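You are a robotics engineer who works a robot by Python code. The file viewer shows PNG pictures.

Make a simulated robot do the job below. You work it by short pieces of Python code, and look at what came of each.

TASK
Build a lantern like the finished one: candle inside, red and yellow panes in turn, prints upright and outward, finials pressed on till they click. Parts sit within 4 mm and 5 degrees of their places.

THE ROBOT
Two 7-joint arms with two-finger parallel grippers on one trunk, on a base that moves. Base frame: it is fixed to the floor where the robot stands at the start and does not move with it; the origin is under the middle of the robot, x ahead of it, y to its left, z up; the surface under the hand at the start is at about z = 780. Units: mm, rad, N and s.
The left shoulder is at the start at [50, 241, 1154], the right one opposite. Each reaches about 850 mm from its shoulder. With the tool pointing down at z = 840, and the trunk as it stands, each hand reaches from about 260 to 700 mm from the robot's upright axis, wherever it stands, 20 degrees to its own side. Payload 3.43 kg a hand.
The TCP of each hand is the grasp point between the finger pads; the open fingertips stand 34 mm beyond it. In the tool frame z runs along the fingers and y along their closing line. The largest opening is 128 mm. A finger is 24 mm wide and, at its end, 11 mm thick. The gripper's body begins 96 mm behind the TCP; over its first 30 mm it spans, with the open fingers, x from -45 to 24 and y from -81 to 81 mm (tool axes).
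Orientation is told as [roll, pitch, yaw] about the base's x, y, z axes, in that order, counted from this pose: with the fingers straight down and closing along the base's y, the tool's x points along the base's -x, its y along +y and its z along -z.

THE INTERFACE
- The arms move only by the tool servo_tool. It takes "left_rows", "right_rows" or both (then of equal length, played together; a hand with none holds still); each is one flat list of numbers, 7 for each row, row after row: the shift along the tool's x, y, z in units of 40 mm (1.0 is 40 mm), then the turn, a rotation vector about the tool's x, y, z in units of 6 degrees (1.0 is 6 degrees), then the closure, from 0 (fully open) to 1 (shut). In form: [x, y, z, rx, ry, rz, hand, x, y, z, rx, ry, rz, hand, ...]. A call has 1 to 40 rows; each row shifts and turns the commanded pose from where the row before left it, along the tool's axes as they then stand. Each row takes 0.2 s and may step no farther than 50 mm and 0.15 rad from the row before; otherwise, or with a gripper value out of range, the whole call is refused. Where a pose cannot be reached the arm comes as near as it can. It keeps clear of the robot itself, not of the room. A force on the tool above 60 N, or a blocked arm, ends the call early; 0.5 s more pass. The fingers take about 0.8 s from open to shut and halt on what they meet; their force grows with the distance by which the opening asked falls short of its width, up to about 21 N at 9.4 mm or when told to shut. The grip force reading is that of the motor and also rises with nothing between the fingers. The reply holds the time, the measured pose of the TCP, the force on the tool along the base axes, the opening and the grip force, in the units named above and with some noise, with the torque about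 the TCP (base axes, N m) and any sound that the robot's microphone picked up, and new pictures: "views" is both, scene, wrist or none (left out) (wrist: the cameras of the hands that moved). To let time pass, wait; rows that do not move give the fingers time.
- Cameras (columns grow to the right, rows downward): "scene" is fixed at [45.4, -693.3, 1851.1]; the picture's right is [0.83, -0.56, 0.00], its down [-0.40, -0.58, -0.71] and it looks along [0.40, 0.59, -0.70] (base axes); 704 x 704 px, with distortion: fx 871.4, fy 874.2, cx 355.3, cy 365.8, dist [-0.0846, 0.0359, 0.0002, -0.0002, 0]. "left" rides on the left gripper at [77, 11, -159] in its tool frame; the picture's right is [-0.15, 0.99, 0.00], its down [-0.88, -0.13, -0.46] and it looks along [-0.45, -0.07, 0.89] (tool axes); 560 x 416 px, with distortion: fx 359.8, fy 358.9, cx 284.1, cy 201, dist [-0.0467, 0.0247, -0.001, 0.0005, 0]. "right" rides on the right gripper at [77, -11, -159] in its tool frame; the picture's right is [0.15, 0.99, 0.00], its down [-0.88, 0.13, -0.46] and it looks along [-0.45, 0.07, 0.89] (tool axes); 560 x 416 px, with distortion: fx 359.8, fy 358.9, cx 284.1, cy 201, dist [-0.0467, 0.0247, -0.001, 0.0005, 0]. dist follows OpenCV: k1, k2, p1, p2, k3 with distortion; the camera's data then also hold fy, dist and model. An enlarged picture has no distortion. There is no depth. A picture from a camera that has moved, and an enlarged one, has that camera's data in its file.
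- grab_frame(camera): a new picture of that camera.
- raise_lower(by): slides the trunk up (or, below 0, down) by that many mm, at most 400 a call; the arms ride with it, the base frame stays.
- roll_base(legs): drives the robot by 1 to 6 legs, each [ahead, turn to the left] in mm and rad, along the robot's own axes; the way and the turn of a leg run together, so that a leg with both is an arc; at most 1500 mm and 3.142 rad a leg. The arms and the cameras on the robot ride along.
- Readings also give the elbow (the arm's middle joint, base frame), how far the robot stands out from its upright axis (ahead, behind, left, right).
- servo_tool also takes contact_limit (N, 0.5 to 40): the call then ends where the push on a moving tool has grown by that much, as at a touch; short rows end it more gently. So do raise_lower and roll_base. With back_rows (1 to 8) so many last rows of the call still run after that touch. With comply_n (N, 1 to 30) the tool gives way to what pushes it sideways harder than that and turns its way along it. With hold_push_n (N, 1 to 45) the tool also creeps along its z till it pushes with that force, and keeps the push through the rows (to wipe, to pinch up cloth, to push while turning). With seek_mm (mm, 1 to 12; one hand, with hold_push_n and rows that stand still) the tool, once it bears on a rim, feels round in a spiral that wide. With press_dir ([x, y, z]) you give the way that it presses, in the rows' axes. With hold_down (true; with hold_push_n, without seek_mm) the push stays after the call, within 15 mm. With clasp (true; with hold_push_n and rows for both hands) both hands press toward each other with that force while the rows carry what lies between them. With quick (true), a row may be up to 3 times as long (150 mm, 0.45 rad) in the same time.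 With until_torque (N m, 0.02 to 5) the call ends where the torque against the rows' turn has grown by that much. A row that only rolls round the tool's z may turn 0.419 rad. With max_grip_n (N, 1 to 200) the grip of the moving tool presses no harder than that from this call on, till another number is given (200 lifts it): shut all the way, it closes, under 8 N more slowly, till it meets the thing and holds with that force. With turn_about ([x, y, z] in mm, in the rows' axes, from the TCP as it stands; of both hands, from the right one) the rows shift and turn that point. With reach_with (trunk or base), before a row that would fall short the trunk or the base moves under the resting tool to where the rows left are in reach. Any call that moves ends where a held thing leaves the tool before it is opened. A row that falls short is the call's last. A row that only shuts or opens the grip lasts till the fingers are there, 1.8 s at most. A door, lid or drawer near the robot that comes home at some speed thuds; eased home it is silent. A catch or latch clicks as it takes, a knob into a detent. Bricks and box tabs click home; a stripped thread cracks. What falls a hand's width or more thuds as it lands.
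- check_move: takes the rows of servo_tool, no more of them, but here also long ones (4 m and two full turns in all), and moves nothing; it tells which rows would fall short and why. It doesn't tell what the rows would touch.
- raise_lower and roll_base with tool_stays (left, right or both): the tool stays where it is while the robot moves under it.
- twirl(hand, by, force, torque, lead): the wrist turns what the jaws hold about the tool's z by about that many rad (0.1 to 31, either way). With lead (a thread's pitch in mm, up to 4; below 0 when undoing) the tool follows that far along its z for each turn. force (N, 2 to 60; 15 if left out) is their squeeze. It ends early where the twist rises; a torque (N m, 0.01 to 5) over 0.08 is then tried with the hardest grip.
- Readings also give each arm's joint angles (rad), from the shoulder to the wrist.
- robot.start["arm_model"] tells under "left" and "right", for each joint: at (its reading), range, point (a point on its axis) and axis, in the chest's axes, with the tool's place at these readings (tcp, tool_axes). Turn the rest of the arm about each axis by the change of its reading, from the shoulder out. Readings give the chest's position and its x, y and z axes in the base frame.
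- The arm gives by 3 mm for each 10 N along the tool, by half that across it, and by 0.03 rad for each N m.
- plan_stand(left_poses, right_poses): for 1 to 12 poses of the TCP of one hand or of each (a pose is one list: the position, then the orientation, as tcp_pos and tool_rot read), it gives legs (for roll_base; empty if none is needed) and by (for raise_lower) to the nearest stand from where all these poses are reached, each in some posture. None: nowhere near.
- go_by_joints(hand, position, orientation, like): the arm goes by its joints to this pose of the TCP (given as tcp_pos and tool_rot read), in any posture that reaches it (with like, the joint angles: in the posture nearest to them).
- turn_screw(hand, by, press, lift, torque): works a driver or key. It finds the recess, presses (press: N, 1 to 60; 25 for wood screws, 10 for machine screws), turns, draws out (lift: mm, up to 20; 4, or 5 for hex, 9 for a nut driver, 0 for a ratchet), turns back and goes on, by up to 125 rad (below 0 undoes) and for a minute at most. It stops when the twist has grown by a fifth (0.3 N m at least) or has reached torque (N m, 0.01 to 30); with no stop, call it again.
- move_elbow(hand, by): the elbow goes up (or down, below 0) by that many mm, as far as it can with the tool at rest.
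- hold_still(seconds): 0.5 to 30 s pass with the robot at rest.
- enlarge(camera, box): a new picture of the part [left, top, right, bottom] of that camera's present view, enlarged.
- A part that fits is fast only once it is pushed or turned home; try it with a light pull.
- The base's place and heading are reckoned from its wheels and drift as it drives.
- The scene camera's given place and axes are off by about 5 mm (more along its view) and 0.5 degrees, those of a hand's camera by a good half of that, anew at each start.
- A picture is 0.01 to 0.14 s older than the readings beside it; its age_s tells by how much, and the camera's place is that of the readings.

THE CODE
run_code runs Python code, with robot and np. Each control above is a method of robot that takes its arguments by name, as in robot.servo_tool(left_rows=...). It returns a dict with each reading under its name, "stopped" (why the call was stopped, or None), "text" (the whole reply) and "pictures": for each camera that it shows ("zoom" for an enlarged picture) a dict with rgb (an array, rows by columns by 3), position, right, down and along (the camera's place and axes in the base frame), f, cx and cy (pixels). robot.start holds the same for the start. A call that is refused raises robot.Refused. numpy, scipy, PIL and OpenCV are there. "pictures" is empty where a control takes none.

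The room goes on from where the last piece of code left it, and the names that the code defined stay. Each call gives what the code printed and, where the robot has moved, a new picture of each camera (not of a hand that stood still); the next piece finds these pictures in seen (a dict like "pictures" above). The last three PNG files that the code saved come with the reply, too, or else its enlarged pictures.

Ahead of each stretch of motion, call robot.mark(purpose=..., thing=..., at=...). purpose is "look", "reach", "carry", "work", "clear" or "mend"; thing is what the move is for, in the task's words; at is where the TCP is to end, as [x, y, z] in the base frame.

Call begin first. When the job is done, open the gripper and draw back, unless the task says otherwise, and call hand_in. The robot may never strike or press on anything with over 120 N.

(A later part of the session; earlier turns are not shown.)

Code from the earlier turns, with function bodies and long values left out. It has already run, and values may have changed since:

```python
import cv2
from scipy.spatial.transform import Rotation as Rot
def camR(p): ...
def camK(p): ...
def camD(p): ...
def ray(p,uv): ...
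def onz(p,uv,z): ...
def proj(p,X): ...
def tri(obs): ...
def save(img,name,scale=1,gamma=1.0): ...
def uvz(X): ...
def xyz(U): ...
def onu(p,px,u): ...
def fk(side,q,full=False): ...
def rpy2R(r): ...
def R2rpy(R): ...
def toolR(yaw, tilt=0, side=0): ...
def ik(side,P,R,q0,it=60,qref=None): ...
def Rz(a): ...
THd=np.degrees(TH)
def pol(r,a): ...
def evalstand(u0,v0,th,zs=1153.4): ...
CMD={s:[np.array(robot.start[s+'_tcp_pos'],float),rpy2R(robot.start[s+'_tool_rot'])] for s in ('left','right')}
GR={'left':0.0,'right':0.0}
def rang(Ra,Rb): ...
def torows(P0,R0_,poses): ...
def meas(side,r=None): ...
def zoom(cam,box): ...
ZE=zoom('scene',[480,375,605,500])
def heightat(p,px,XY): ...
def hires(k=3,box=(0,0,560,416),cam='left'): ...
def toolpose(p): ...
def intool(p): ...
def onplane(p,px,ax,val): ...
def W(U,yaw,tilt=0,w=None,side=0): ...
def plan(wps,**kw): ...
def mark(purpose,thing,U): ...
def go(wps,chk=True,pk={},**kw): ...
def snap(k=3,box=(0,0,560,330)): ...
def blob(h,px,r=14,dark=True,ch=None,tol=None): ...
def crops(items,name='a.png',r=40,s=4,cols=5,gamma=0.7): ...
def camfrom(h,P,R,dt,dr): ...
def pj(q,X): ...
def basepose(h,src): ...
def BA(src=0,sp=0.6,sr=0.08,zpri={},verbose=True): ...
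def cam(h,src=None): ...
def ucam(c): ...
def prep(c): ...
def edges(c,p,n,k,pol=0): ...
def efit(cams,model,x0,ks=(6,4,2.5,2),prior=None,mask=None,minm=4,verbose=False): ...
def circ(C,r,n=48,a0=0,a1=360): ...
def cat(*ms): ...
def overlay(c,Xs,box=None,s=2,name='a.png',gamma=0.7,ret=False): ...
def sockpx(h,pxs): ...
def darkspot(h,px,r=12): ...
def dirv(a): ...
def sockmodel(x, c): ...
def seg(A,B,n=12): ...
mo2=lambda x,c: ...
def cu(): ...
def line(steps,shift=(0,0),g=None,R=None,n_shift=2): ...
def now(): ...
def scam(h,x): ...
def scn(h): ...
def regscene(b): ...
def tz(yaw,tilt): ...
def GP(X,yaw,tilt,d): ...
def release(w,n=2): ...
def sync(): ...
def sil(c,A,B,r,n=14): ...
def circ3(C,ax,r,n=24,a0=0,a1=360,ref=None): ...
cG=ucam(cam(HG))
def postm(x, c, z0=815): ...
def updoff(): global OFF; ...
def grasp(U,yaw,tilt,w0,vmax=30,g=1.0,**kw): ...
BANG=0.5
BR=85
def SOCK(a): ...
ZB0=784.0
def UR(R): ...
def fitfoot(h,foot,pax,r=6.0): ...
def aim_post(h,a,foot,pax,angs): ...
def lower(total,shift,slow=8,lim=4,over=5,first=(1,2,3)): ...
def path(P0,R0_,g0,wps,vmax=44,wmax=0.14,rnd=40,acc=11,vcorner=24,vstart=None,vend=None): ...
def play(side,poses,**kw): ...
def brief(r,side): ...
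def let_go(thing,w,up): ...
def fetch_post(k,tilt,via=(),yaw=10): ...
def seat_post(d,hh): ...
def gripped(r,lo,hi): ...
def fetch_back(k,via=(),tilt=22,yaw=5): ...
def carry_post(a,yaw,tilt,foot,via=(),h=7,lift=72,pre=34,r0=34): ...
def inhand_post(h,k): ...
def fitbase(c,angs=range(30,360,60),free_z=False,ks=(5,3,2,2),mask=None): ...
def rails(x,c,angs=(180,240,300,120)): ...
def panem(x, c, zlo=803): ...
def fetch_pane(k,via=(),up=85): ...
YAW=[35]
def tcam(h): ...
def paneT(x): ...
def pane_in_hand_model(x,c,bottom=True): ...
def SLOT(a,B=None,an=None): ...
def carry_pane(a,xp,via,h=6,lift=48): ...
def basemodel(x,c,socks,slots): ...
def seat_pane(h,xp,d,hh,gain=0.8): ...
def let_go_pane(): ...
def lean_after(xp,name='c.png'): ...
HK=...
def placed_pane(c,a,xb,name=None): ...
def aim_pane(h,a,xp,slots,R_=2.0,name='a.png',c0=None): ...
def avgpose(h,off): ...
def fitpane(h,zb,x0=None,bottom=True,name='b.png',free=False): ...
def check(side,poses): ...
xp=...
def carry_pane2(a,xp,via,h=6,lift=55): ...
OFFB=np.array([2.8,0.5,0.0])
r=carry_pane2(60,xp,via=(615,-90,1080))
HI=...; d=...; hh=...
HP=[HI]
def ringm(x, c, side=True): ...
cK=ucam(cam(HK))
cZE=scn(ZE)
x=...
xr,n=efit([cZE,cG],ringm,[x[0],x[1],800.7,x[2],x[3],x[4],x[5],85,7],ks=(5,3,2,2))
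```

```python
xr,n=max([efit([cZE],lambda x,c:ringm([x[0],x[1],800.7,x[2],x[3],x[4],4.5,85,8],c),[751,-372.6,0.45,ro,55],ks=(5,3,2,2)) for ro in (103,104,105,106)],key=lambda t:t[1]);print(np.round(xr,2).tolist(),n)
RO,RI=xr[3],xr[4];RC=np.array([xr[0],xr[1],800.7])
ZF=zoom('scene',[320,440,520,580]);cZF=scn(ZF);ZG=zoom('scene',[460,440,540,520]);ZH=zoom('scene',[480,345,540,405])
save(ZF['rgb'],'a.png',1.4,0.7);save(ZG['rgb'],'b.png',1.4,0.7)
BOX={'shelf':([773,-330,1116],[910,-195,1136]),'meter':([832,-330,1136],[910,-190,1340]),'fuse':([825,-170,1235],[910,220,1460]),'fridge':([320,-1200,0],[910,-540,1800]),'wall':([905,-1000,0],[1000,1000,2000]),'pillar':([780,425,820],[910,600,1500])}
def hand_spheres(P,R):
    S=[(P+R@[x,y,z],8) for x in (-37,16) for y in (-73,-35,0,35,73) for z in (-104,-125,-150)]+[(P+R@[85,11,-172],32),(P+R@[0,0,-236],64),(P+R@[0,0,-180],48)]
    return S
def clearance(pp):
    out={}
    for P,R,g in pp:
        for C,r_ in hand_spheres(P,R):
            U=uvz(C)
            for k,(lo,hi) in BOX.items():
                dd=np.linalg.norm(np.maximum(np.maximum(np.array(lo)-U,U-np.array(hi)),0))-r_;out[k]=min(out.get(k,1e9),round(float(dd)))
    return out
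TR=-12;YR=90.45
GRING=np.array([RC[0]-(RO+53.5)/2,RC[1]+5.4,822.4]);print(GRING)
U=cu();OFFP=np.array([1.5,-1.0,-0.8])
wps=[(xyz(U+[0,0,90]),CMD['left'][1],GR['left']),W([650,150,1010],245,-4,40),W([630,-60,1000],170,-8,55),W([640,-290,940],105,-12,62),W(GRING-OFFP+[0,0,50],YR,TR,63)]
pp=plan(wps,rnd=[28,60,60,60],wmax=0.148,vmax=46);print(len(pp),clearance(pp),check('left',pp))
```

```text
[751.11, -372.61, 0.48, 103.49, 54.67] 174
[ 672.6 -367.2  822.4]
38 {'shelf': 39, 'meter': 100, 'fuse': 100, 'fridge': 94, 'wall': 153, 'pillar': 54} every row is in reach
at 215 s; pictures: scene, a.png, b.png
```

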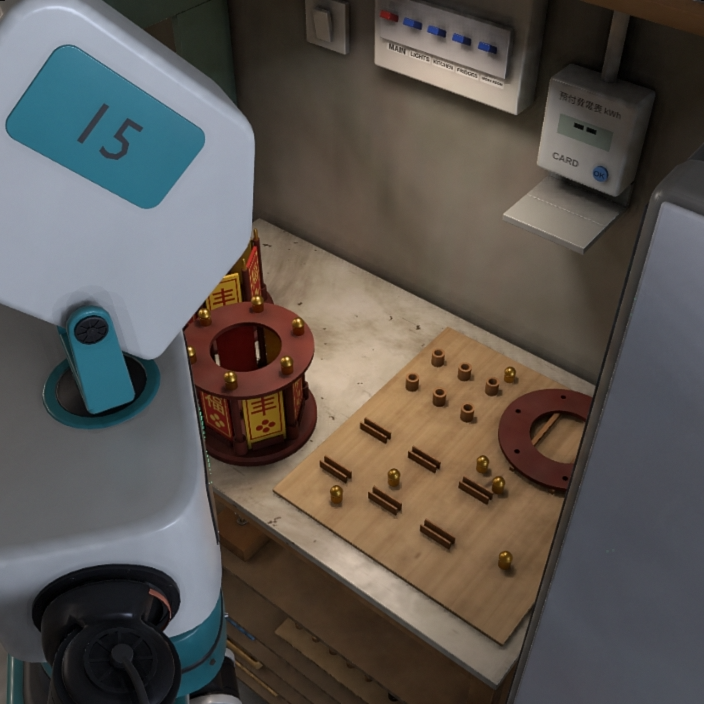

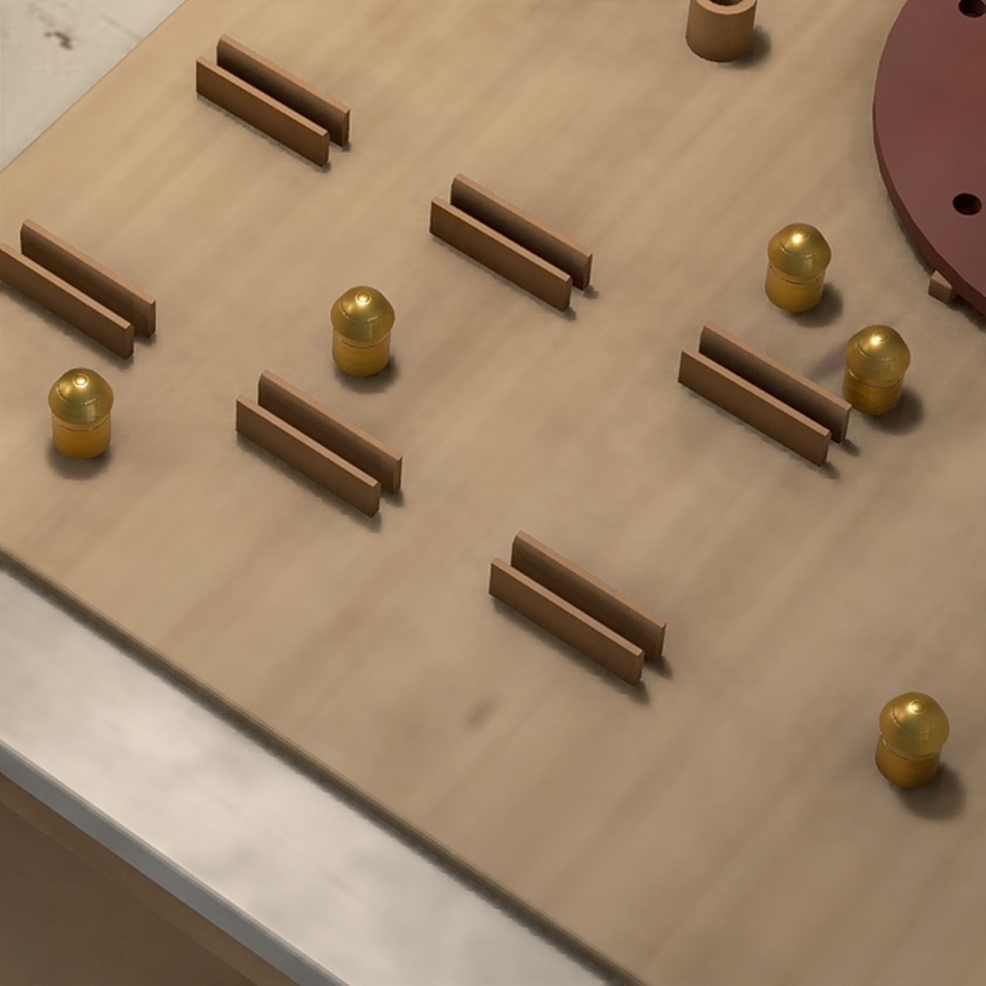

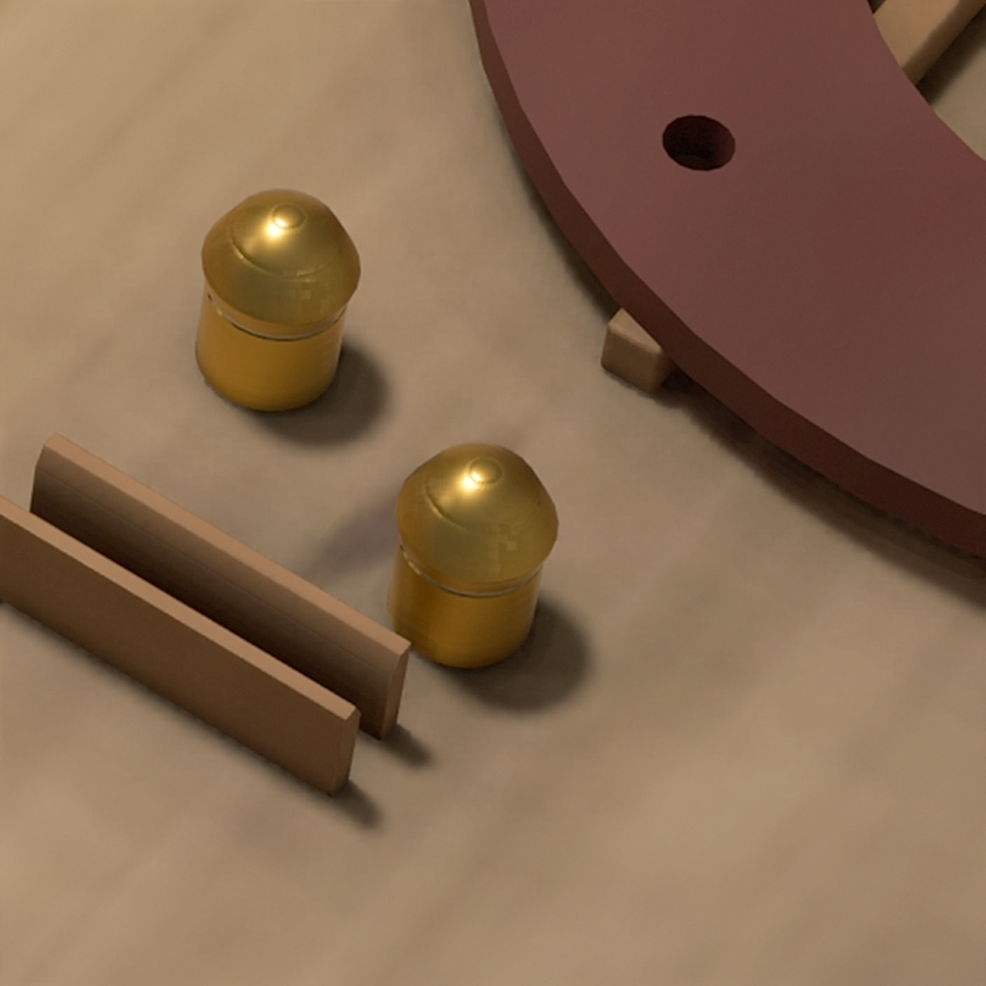

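```python
mark('reach','ring',GRING+[0,0,50])
r=play('left',pp);YAW[0]=YR
HM=snap(3,(0,0,560,330));save(HM['rgb'],'a.png',1,0.7)
```

```text
t=222.9 stop:  | uvz [ 672.7 -365.6  870.2] err [ 1.6  0.6 -3. ] rot [0.02, 0.17, 0.07] | F [ 0.8  0.3 -0.8] w 62.5 gf 0.0 | q [1.26, 0.42, -1.32, 0.94, -1.78, 1.31, -0.44] elbow [ 532.   -53.5 1130.6]
tool by camera [ 673.2 -366.7  870.8]  minus reading [ 0.5 -1.1  0.6] [-0.03, -0.01, -0.22]  minus cmd [ 2.  -0.5 -2.4]
at 223 s; pictures: scene, left, a.png
```

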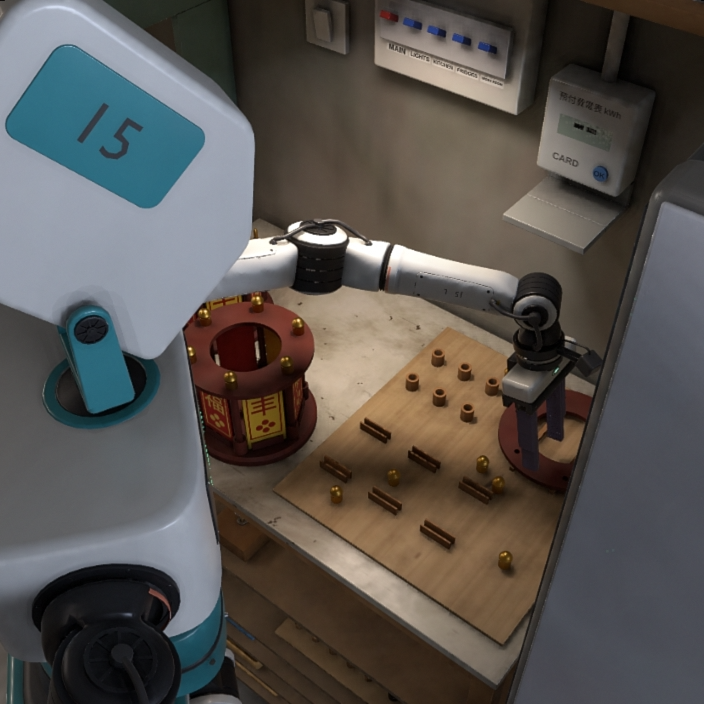

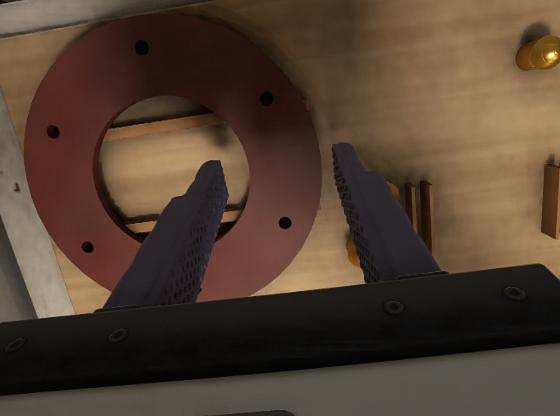

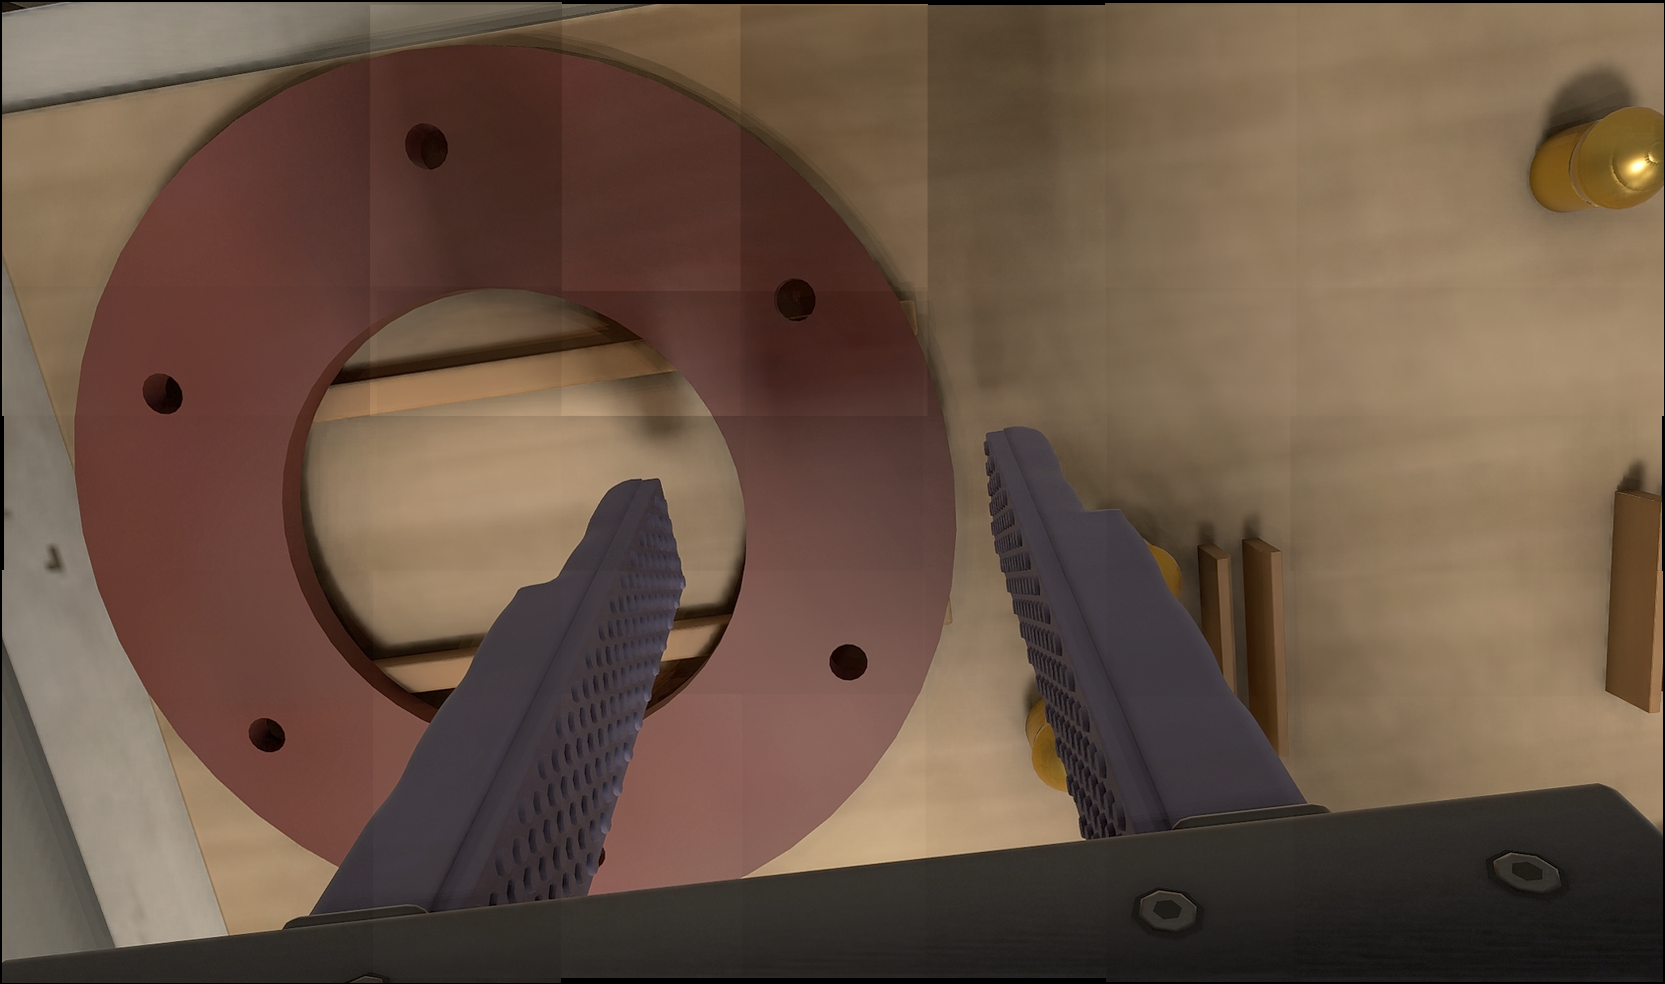

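```python
def ring6(x,c,ro=None,ri=None):  # centre of top face, tilt about u and v, turn
    Q=Rot.from_rotvec(np.radians([x[3],x[4],0])).as_matrix()@Rz(x[5]);ro=x[6] if ro is None else ro;ri=x[7] if ri is None else ri
    X,T=cat(circ([0,0,0],ro,90),circ([0,0,0],ri,60),*[circ(85*dirv(a),4.5,16) for a in range(30,360,60)])
    return X@Q.T+x[:3],T@Q.T
def fingermask(h):
    ct=tcam(h);w=h['w']/2;m=np.zeros(h['rgb'].shape[:2],np.uint8)
    for s in (-1,1):
        pts=np.array([[x,s*(w+y),z] for x in (-14,14) for y,z in ((-2,35),(13,35),(-2,-96),(25,-96),(21,14))]);cv2.fillConvexPoly(m,cv2.convexHull(pj(ct,pts).astype(np.int32)),1)
    e=pj(ct,np.array([[25,-90,-95.],[25,90,-95.]]));a=(e[1,1]-e[0,1])/(e[1,0]-e[0,0]);yy,xx=np.mgrid[:m.shape[0],:m.shape[1]];m[yy>e[0,1]+a*(xx-e[0,0])-6]=1
    def f(c,p):
        q=np.clip(np.round(p).astype(int),0,[m.shape[1]-1,m.shape[0]-1]);return m[q[:,1],q[:,0]]==0
    return f
def fitring(h,x0,name='a.png',spread=1.5,box=None):
    c=ucam(cam(h));mk=fingermask(h)
    x,n=max([efit([c],ring6,np.array(x0)+[du,dv,0,0,0,0,0,0],ks=(8,5,3,2,2),mask=mk,minm=3) for du in (0,-spread,spread) for dv in (0,-spread,spread)],key=lambda t:t[1])
    print('ring',np.round(x,2).tolist(),n)
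    if name: overlay(c,[ring6(x,c)[0]],s=1.1,name=name,gamma=0.6,box=box or (0,0,1200,984))
    return x
xm=fitring(HM,[*RC,0,0,0.45,103.7,54.8])
P,R=toolpose(HM);P=uvz(P);R=UR(R)
tgt=np.array([xm[0]-(103.7+53.5)/2,xm[1]+5.4,xm[2]+21.7]);print('move by',tgt-P)
for px in [(1150,575),(1050,760)]: print(onz(ucam(cam(HM)),px,805))
FIN={k:onz(cZF,np.array(px)/1.4,811.5)[:2] for k,px in {'A':(81,380),'B':(916,706),'C':(363,298),'D':(879,336),'E':(800,235)}.items()};print(FIN)
```

```text
ring [750.24, -372.03, 801.43, 0.19, 0.01, 0.25, 103.79, 54.88] 191
move by [ -1.5   0.1 -47.6]
[ 604.2 -343.2  805. ]
[ 630.9 -299.9  805. ]
{'A': array([ 442.9, -163.5]), 'B': array([ 503.5, -420.1]), 'C': array([ 521.2, -210.5]), 'D': array([ 608.1, -341.2]), 'E': array([ 626.1, -300.9])}
at 223 s; pictures: a.png
```

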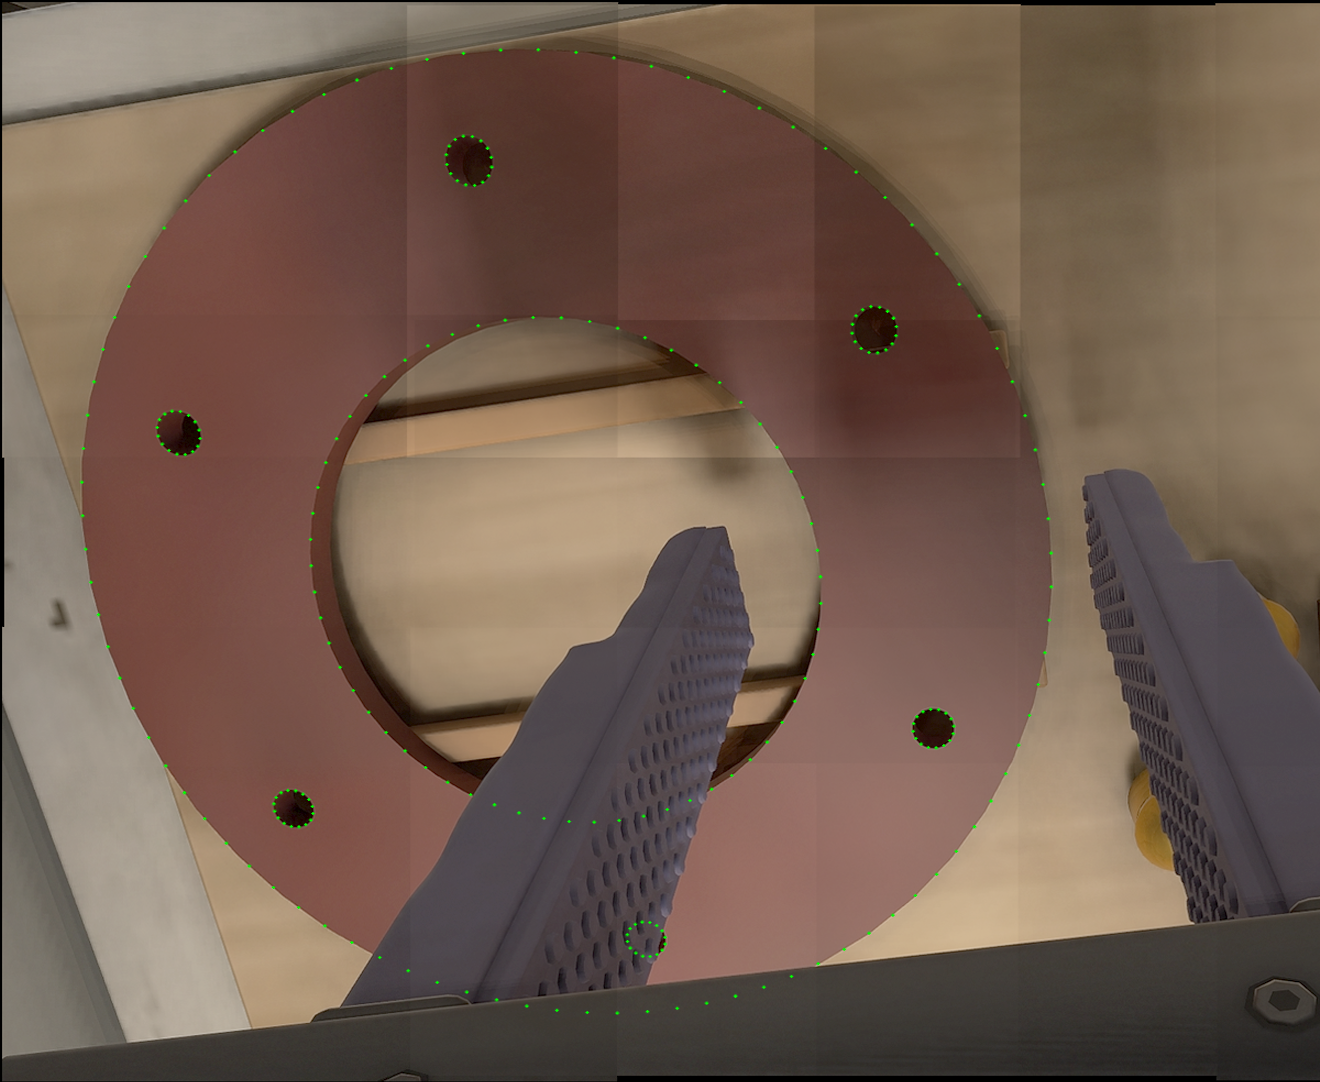

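```python
mv=tgt-P;G=cu()+mv;mark('reach','ring',G)
pp=plan([(xyz(G),CMD['left'][1],1-61/128)],vmax=14);pp+=[(pp[-1][0],pp[-1][1],1.0)]
r=play('left',pp)
HN=snap(3,(0,0,380,310));xn=fitring(HN,xm,box=(0,0,1140,930));print(r['left_moment'])
```

```text
t=225.1 stop:  | uvz [ 672.3 -366.6  824.7] err [ 2.7 -0.4 -0.9] rot [-0.26, -0.11, -0.15] | F [ 0.1 -0.   0.5] w 49.4 gf 21.2 | q [1.19, 0.38, -1.34, 0.86, -1.79, 1.22, -0.48] elbow [ 523.3  -59.3 1110.9]
tool by camera [ 672.3 -366.7  824.5]  minus reading [ 0.  -0.1 -0.2] [-0.03, 0.09, 0.11]  minus cmd [ 2.8 -0.6 -1. ]
ring [750.35, -371.22, 802.44, 0.22, 0.05, 0.72, 103.75, 54.86] 125
[0.01, -0.03, 0.04]
at 225 s; pictures: scene, left, a.png
```

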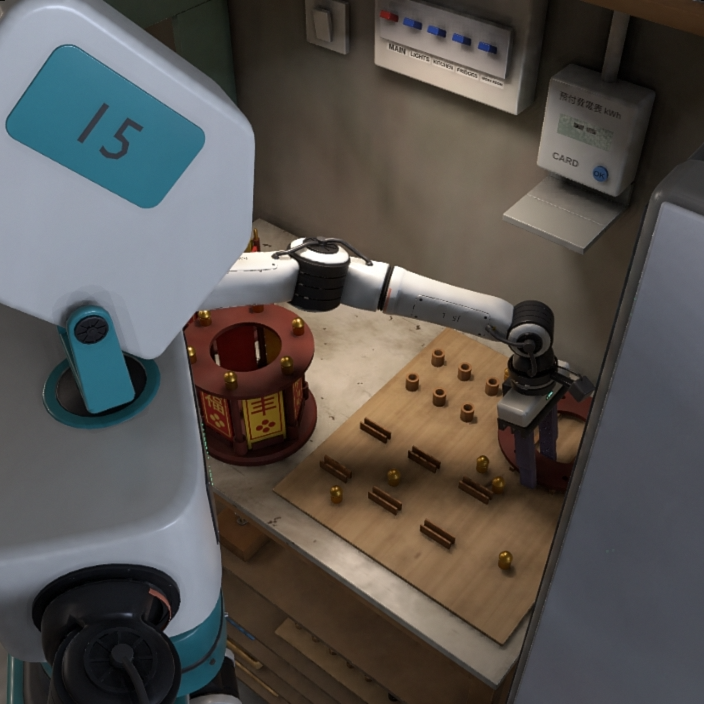

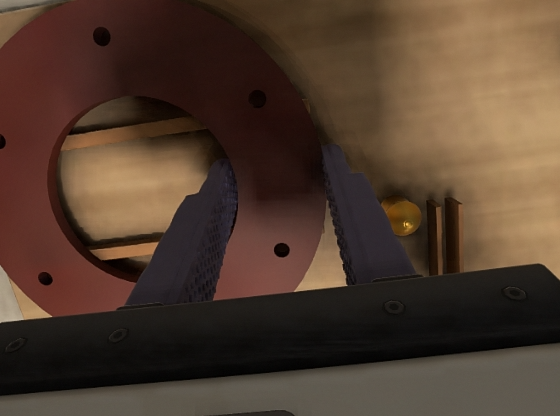

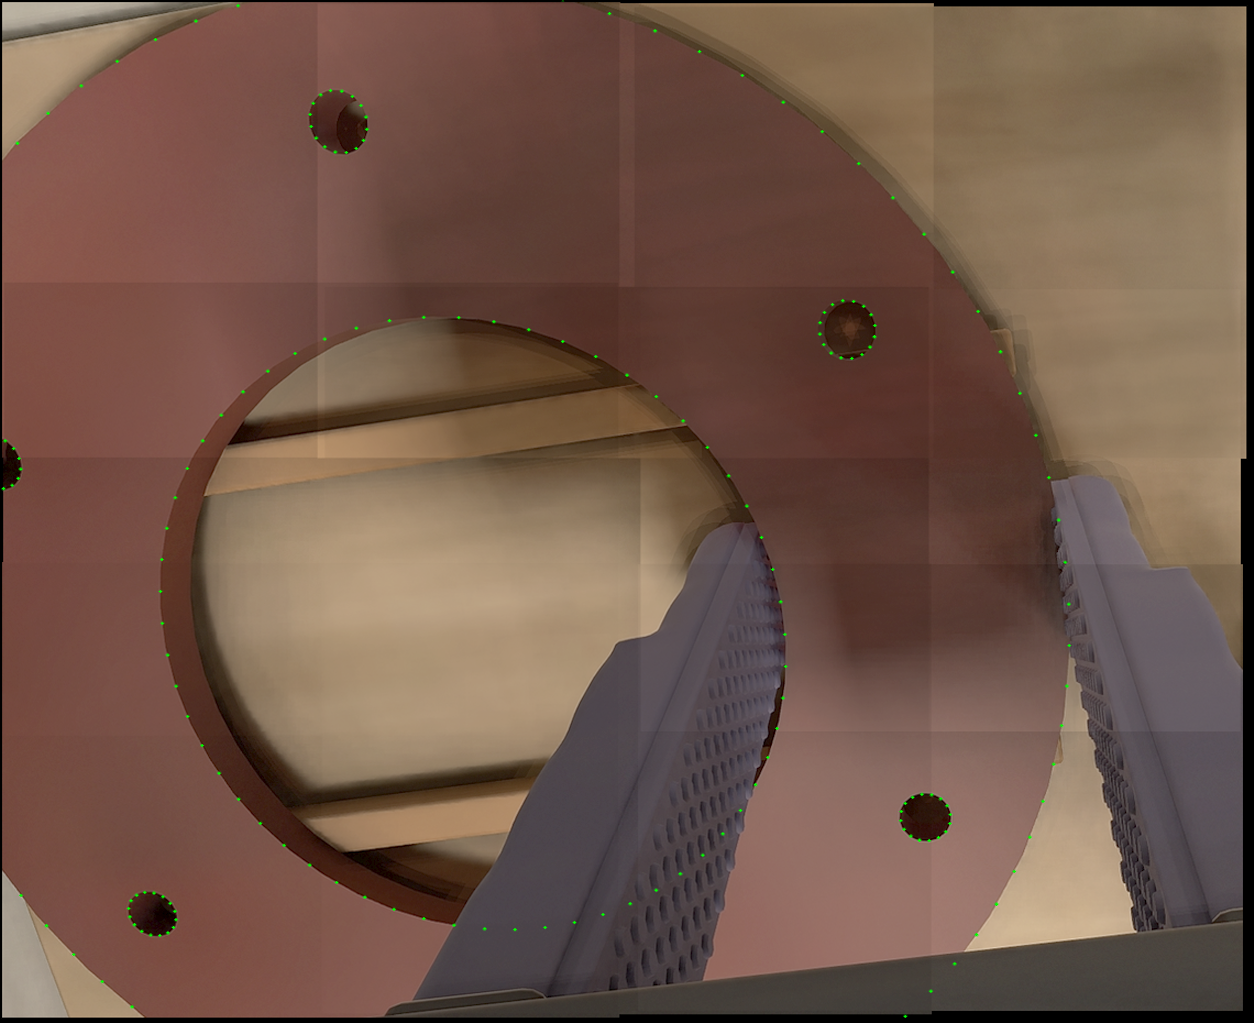

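```python
def ring_in_hand(h,x):
    P,R=toolpose(h);P=uvz(P);R=UR(R);Q=Rot.from_rotvec(np.radians([x[3],x[4],0])).as_matrix()@Rz(x[5]);return R.T@(x[:3]-P),R.T@Q
tn,Qn=ring_in_hand(HN,xn)
mark('carry','ring',cu()+[0,0,35])
r=go([(xyz(cu()+[0,0,35]),CMD['left'][1],1.0)],pk=dict(vmax=12,acc=5))
HO=snap(3,(0,0,380,310));xo=fitring(HO,xn+[0,0,35,0,0,0,0,0],box=(0,0,1140,930));print(r['left_moment'])
to,Qo=ring_in_hand(HO,xo);print(tn,to,np.round(np.degrees(Rot.from_matrix(Qo@Qn.T).as_rotvec()),2).tolist())
```

```text
t=226.5 stop:  | uvz [ 671.5 -366.3  858.9] err [ 2.  -0.2 -1.7] rot [-0.32, 0.05, -0.13] | F [-0.  -0.1 -0.8] w 49.4 gf 21.5 | q [1.24, 0.42, -1.33, 0.93, -1.78, 1.28, -0.44] elbow [ 530.   -56.6 1123.8]
tool by camera [ 672.2 -367.4  859.1]  minus reading [ 0.7 -1.1  0.2] [0.05, 0.04, -0.0]  minus cmd [ 2.6 -1.3 -1.5]
ring [750.21, -372.01, 836.74, 0.17, 0.14, 0.58, 103.78, 54.92] 117
[0.02, 0.09, 0.0]
[  0.3 -78.   22.7] [  0.2 -78.   22.8] [0.03, 0.07, 0.05]
at 227 s; pictures: scene, left, a.png
```

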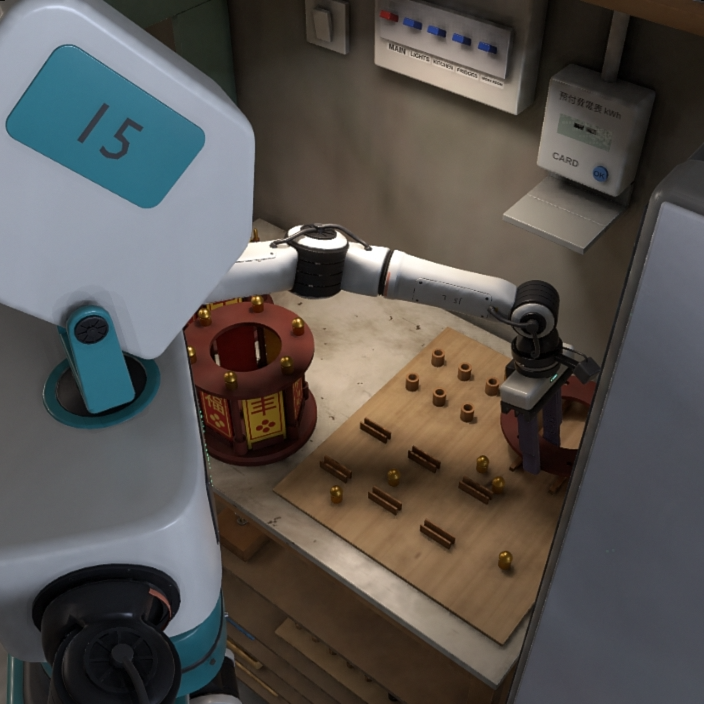

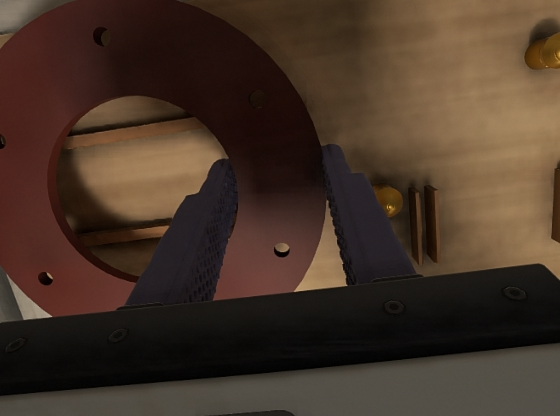

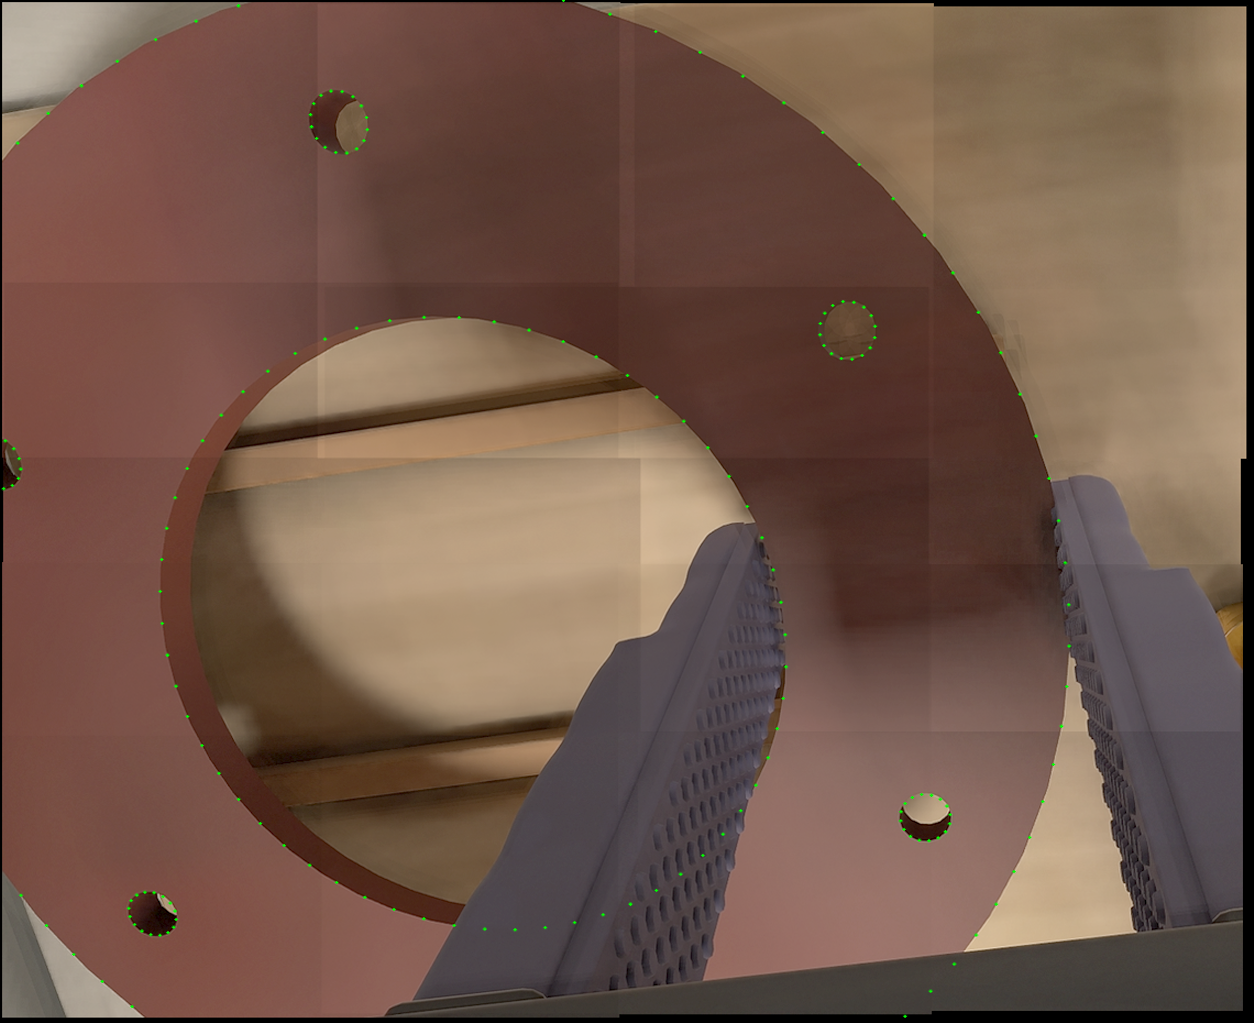

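```python
P,R=toolpose(HO);rel=uvz(P)-xo[:3];T=np.array([626.5,278.3,963.5])+rel-[2.3,-1.0,-1.5];Rr=CMD['left'][1];print(T)
wps=[(xyz([645,-330,920]),Rr,1.0),(xyz([610,-90,1024]),Rr,1.0),(xyz([T[0],T[1],1024]),Rr,1.0),(xyz(T),Rr,1.0)]
pp=plan(wps,rnd=[40,70,22],vmax=38,acc=7,vcorner=16);t=check('left',pp);print(len(pp),clearance(pp),t)
if 'every row' in t:
    mark('carry','ring',T);r=play('left',pp)
    HQ=snap(3,(0,0,420,310));xq=fitring(HQ,[626.5,278.3,963.5,*xo[3:]],box=(0,0,1260,930));tq,Qq=ring_in_hand(HQ,xq);print(tq)
```

```text
[546.2 283.9 987.4]
27 {'shelf': 44, 'meter': 106, 'fuse': 136, 'fridge': 98, 'wall': 157, 'pillar': 169} every row is in reach
t=232.3 stop:  | uvz [547.3 283.4 986. ] err [ 1.1 -0.5 -1.4] rot [0.14, -0.06, -0.17] | F [ 0.7  0.1 -2.3] w 49.4 gf 21.3 | q [1.38, 2.28, -1.54, 1.71, -1.26, 1.43, -1.52] elbow [ 248.7  336.4 1251.8]
tool by camera [547.8 283.8 984.3]  minus reading [ 0.5  0.3 -1.7] [-0.05, -0.02, 0.11]  minus cmd [ 1.6 -0.2 -3.1]
ring [625.9, 279.34, 962.34, 0.68, 0.13, 0.75, 103.74, 54.83] 122
[  0.3 -78.   22.6]
at 232 s; pictures: scene, left, a.png
```

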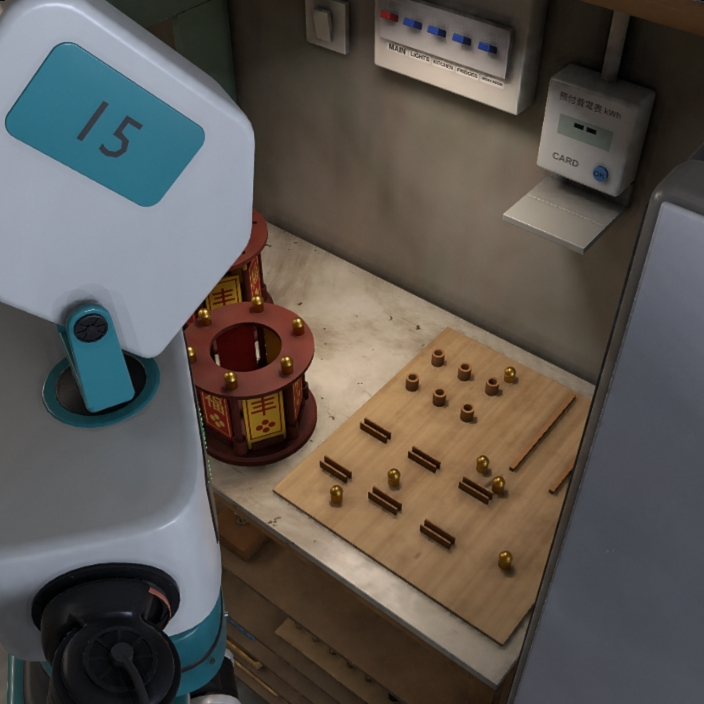

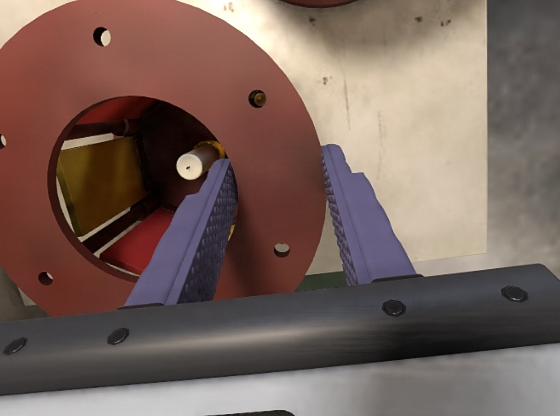

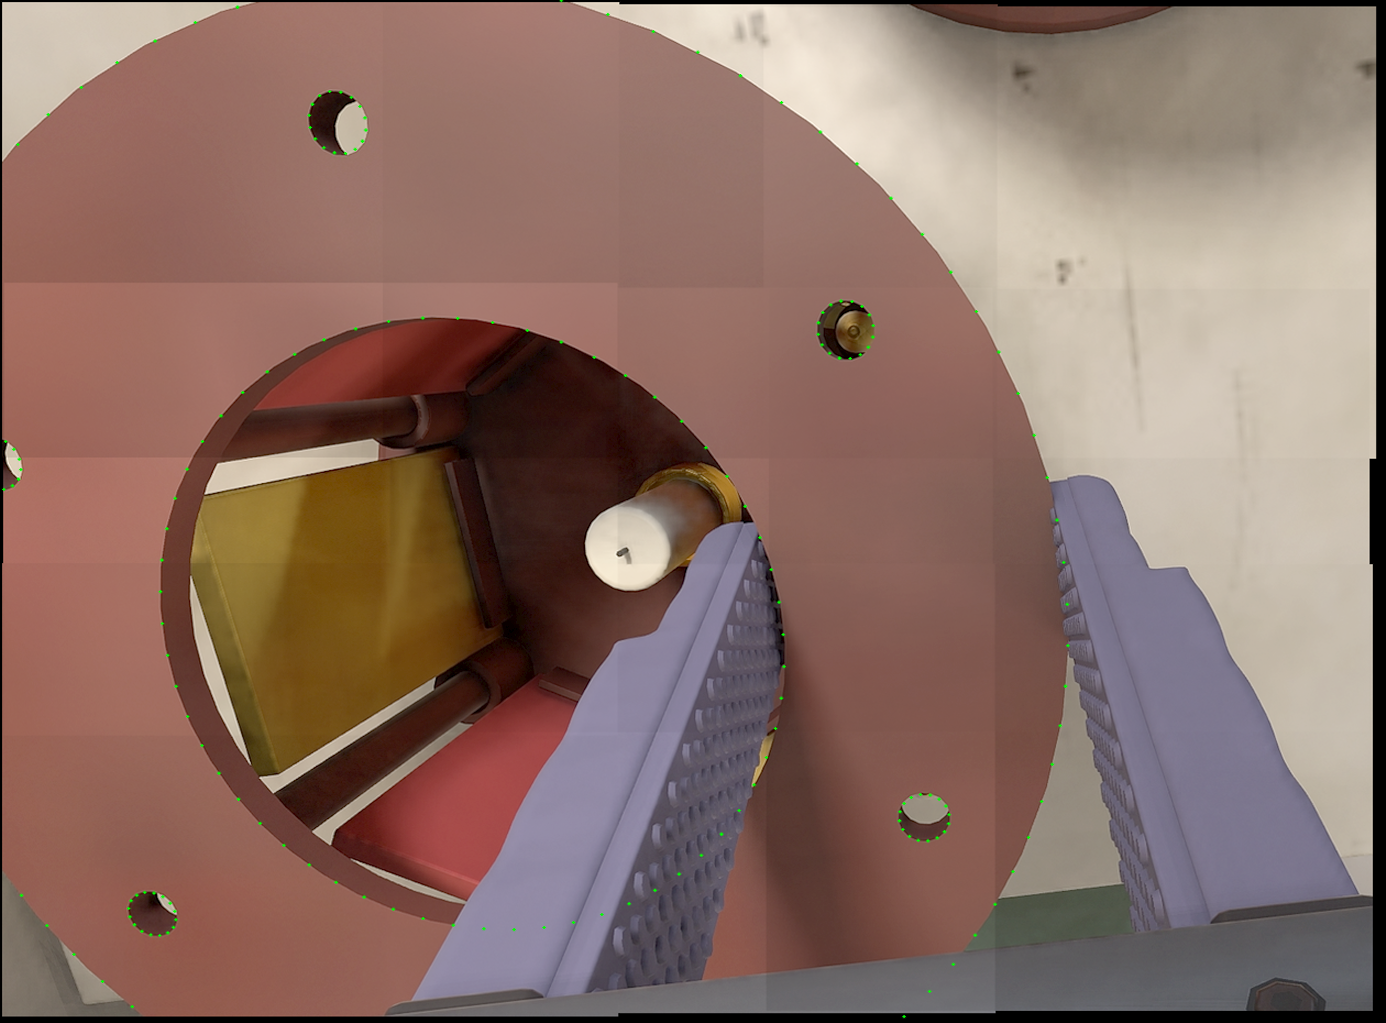

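```python
cQ=ucam(cam(HQ));pin=onz(cQ,np.array([853,331])/1.1,947.7);print('pin 210',pin,'hole 210',xq[:3]+85*dirv(210+xq[5]))
def mo(x,c):
    B=np.array([x[0],x[1],821.3]);ms=[circ(B+BR*dirv(a+x[2]),r,24,a_-100,a_+100) for a,a_ in ((330,180),(30,210)) for r in (10.35,7.15)]
    ms.append(circ(B+[0,0,-9.0],14.6,24,150,310))
    for a in (0,):
        n_,t_=dirv(a+x[2]),dirv(a+x[2]+90);O=B+[0,0,-12.4]
        for r_ in (66.25,68.6): ms.append(seg(O+r_*n_-24*t_,O+r_*n_+24*t_,10))
    return cat(*ms)
xb,n=max([efit([cQ],mo,[626.3+du,279+dv,0.5],ks=(5,3,2),minm=2.5,prior=lambda x:[(x[2]-0.5)*20]) for du in (-1.5,0,1.5) for dv in (-1.5,0,1.5)],key=lambda t:t[1]);print('base',np.round(xb,2).tolist(),n)
Xs=[mo(xb,cQ)[0]]
for a in (330,30):
    S=np.array([xb[0],xb[1],821.3])+BR*dirv(a+0.5)
    m2=lambda x,c:sil(c,S+[0,0,8],S+[x[0],x[1],0]*np.array(0.55)+[0,0,60],6,12)
    x,n=efit([cQ],m2,[0,0],ks=(5,3,2),prior=lambda x:x*1.0);print(a,'top offset',x,n);Xs.append(m2(x,cQ)[0])
print('wick',onz(cQ,np.array([626,550])/1.1,867.5))
print('pin from socket',pin[:2]-(xb[:2]+85*dirv(210.5)[:2]))
# pin tips in the last pane picture
cP=ucam(cam(HP[0]))
overlay(cQ,Xs,box=(150,250,820,800),s=2,gamma=0.45)
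```

```text
pin 210 [553.  236.  947.7] hole 210 [552.8 235.9 962.3]
base [625.87, 279.36, 0.64] 84
330 top offset [-0.  1.] 9
30 top offset [ 0.2 -0. ] 24
wick [626.2 279.5 867.5]
pin from socket [ 0.4 -0.2]
at 232 s; pictures: a.png
```

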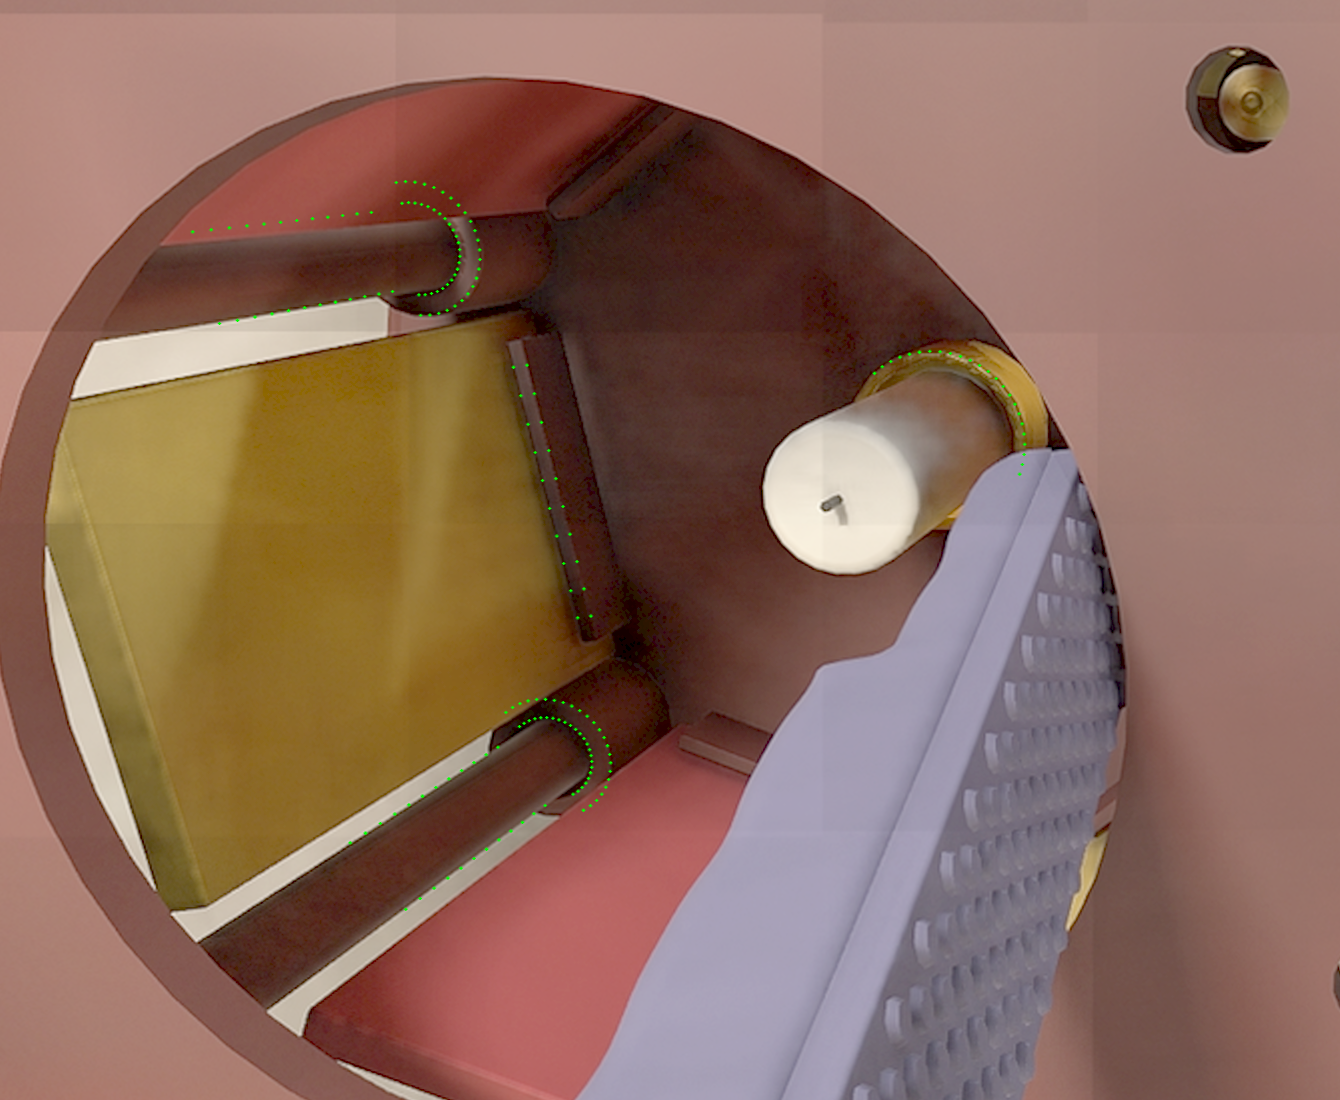

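```python
dR=Rot.from_rotvec(np.radians([-0.45,-0.05,-0.12])).as_matrix();rel=uvz(toolpose(HQ)[0])-xq[:3];sh=(dR@rel-rel)[:2]+[0.1,0];Rn=Rz(THd)@dR@Rz(-THd)@CMD['left'][1]
mark('carry','ring',cu()+[sh[0],sh[1],-28.6])
z0=now()[0][2];r=play('left',line([1,2,2.5,2.5,2.5,2.5,3,3,3,2,2,2,2,2,2],sh,R=Rn),contact_limit=5);print('down',z0-now()[0][2],r['left_moment'])
HS=snap(3,(0,0,420,310));xs_=fitring(HS,[*xq[:2],now()[0][2]-22,0.2,0.1,0.6,*xq[6:]],box=(0,0,1260,930));print(ring_in_hand(HS,xs_)[0])
```

```text
t=235.7 stop: stopped in row 14 (left hand): the force on the tool changed by as much as was asked; the commanded pose now l | uvz [547.4 283.3 959.4] err [ 1.1 -0.9  0. ] rot [0.13, -0.23, 0.06] | F [0.2 0.3 0.1] w 49.4 gf 20.7 | q [1.39, 2.27, -1.61, 1.71, -1.26, 1.36, -1.53] elbow [ 246.4  337.5 1243.9]
down 26.646668656802944 [-0.05, 0.08, -0.03]
tool by camera [548.7 282.2 957.7]  minus reading [ 1.3 -1.1 -1.7] [-0.01, -0.09, -0.02]  minus cmd [ 2.4 -2.1 -1.7]
ring [626.99, 277.61, 935.86, 0.27, -0.22, 0.77, 103.83, 54.89] 115
[  0.2 -78.1  22.9]
at 236 s; pictures: scene, left, a.png
```

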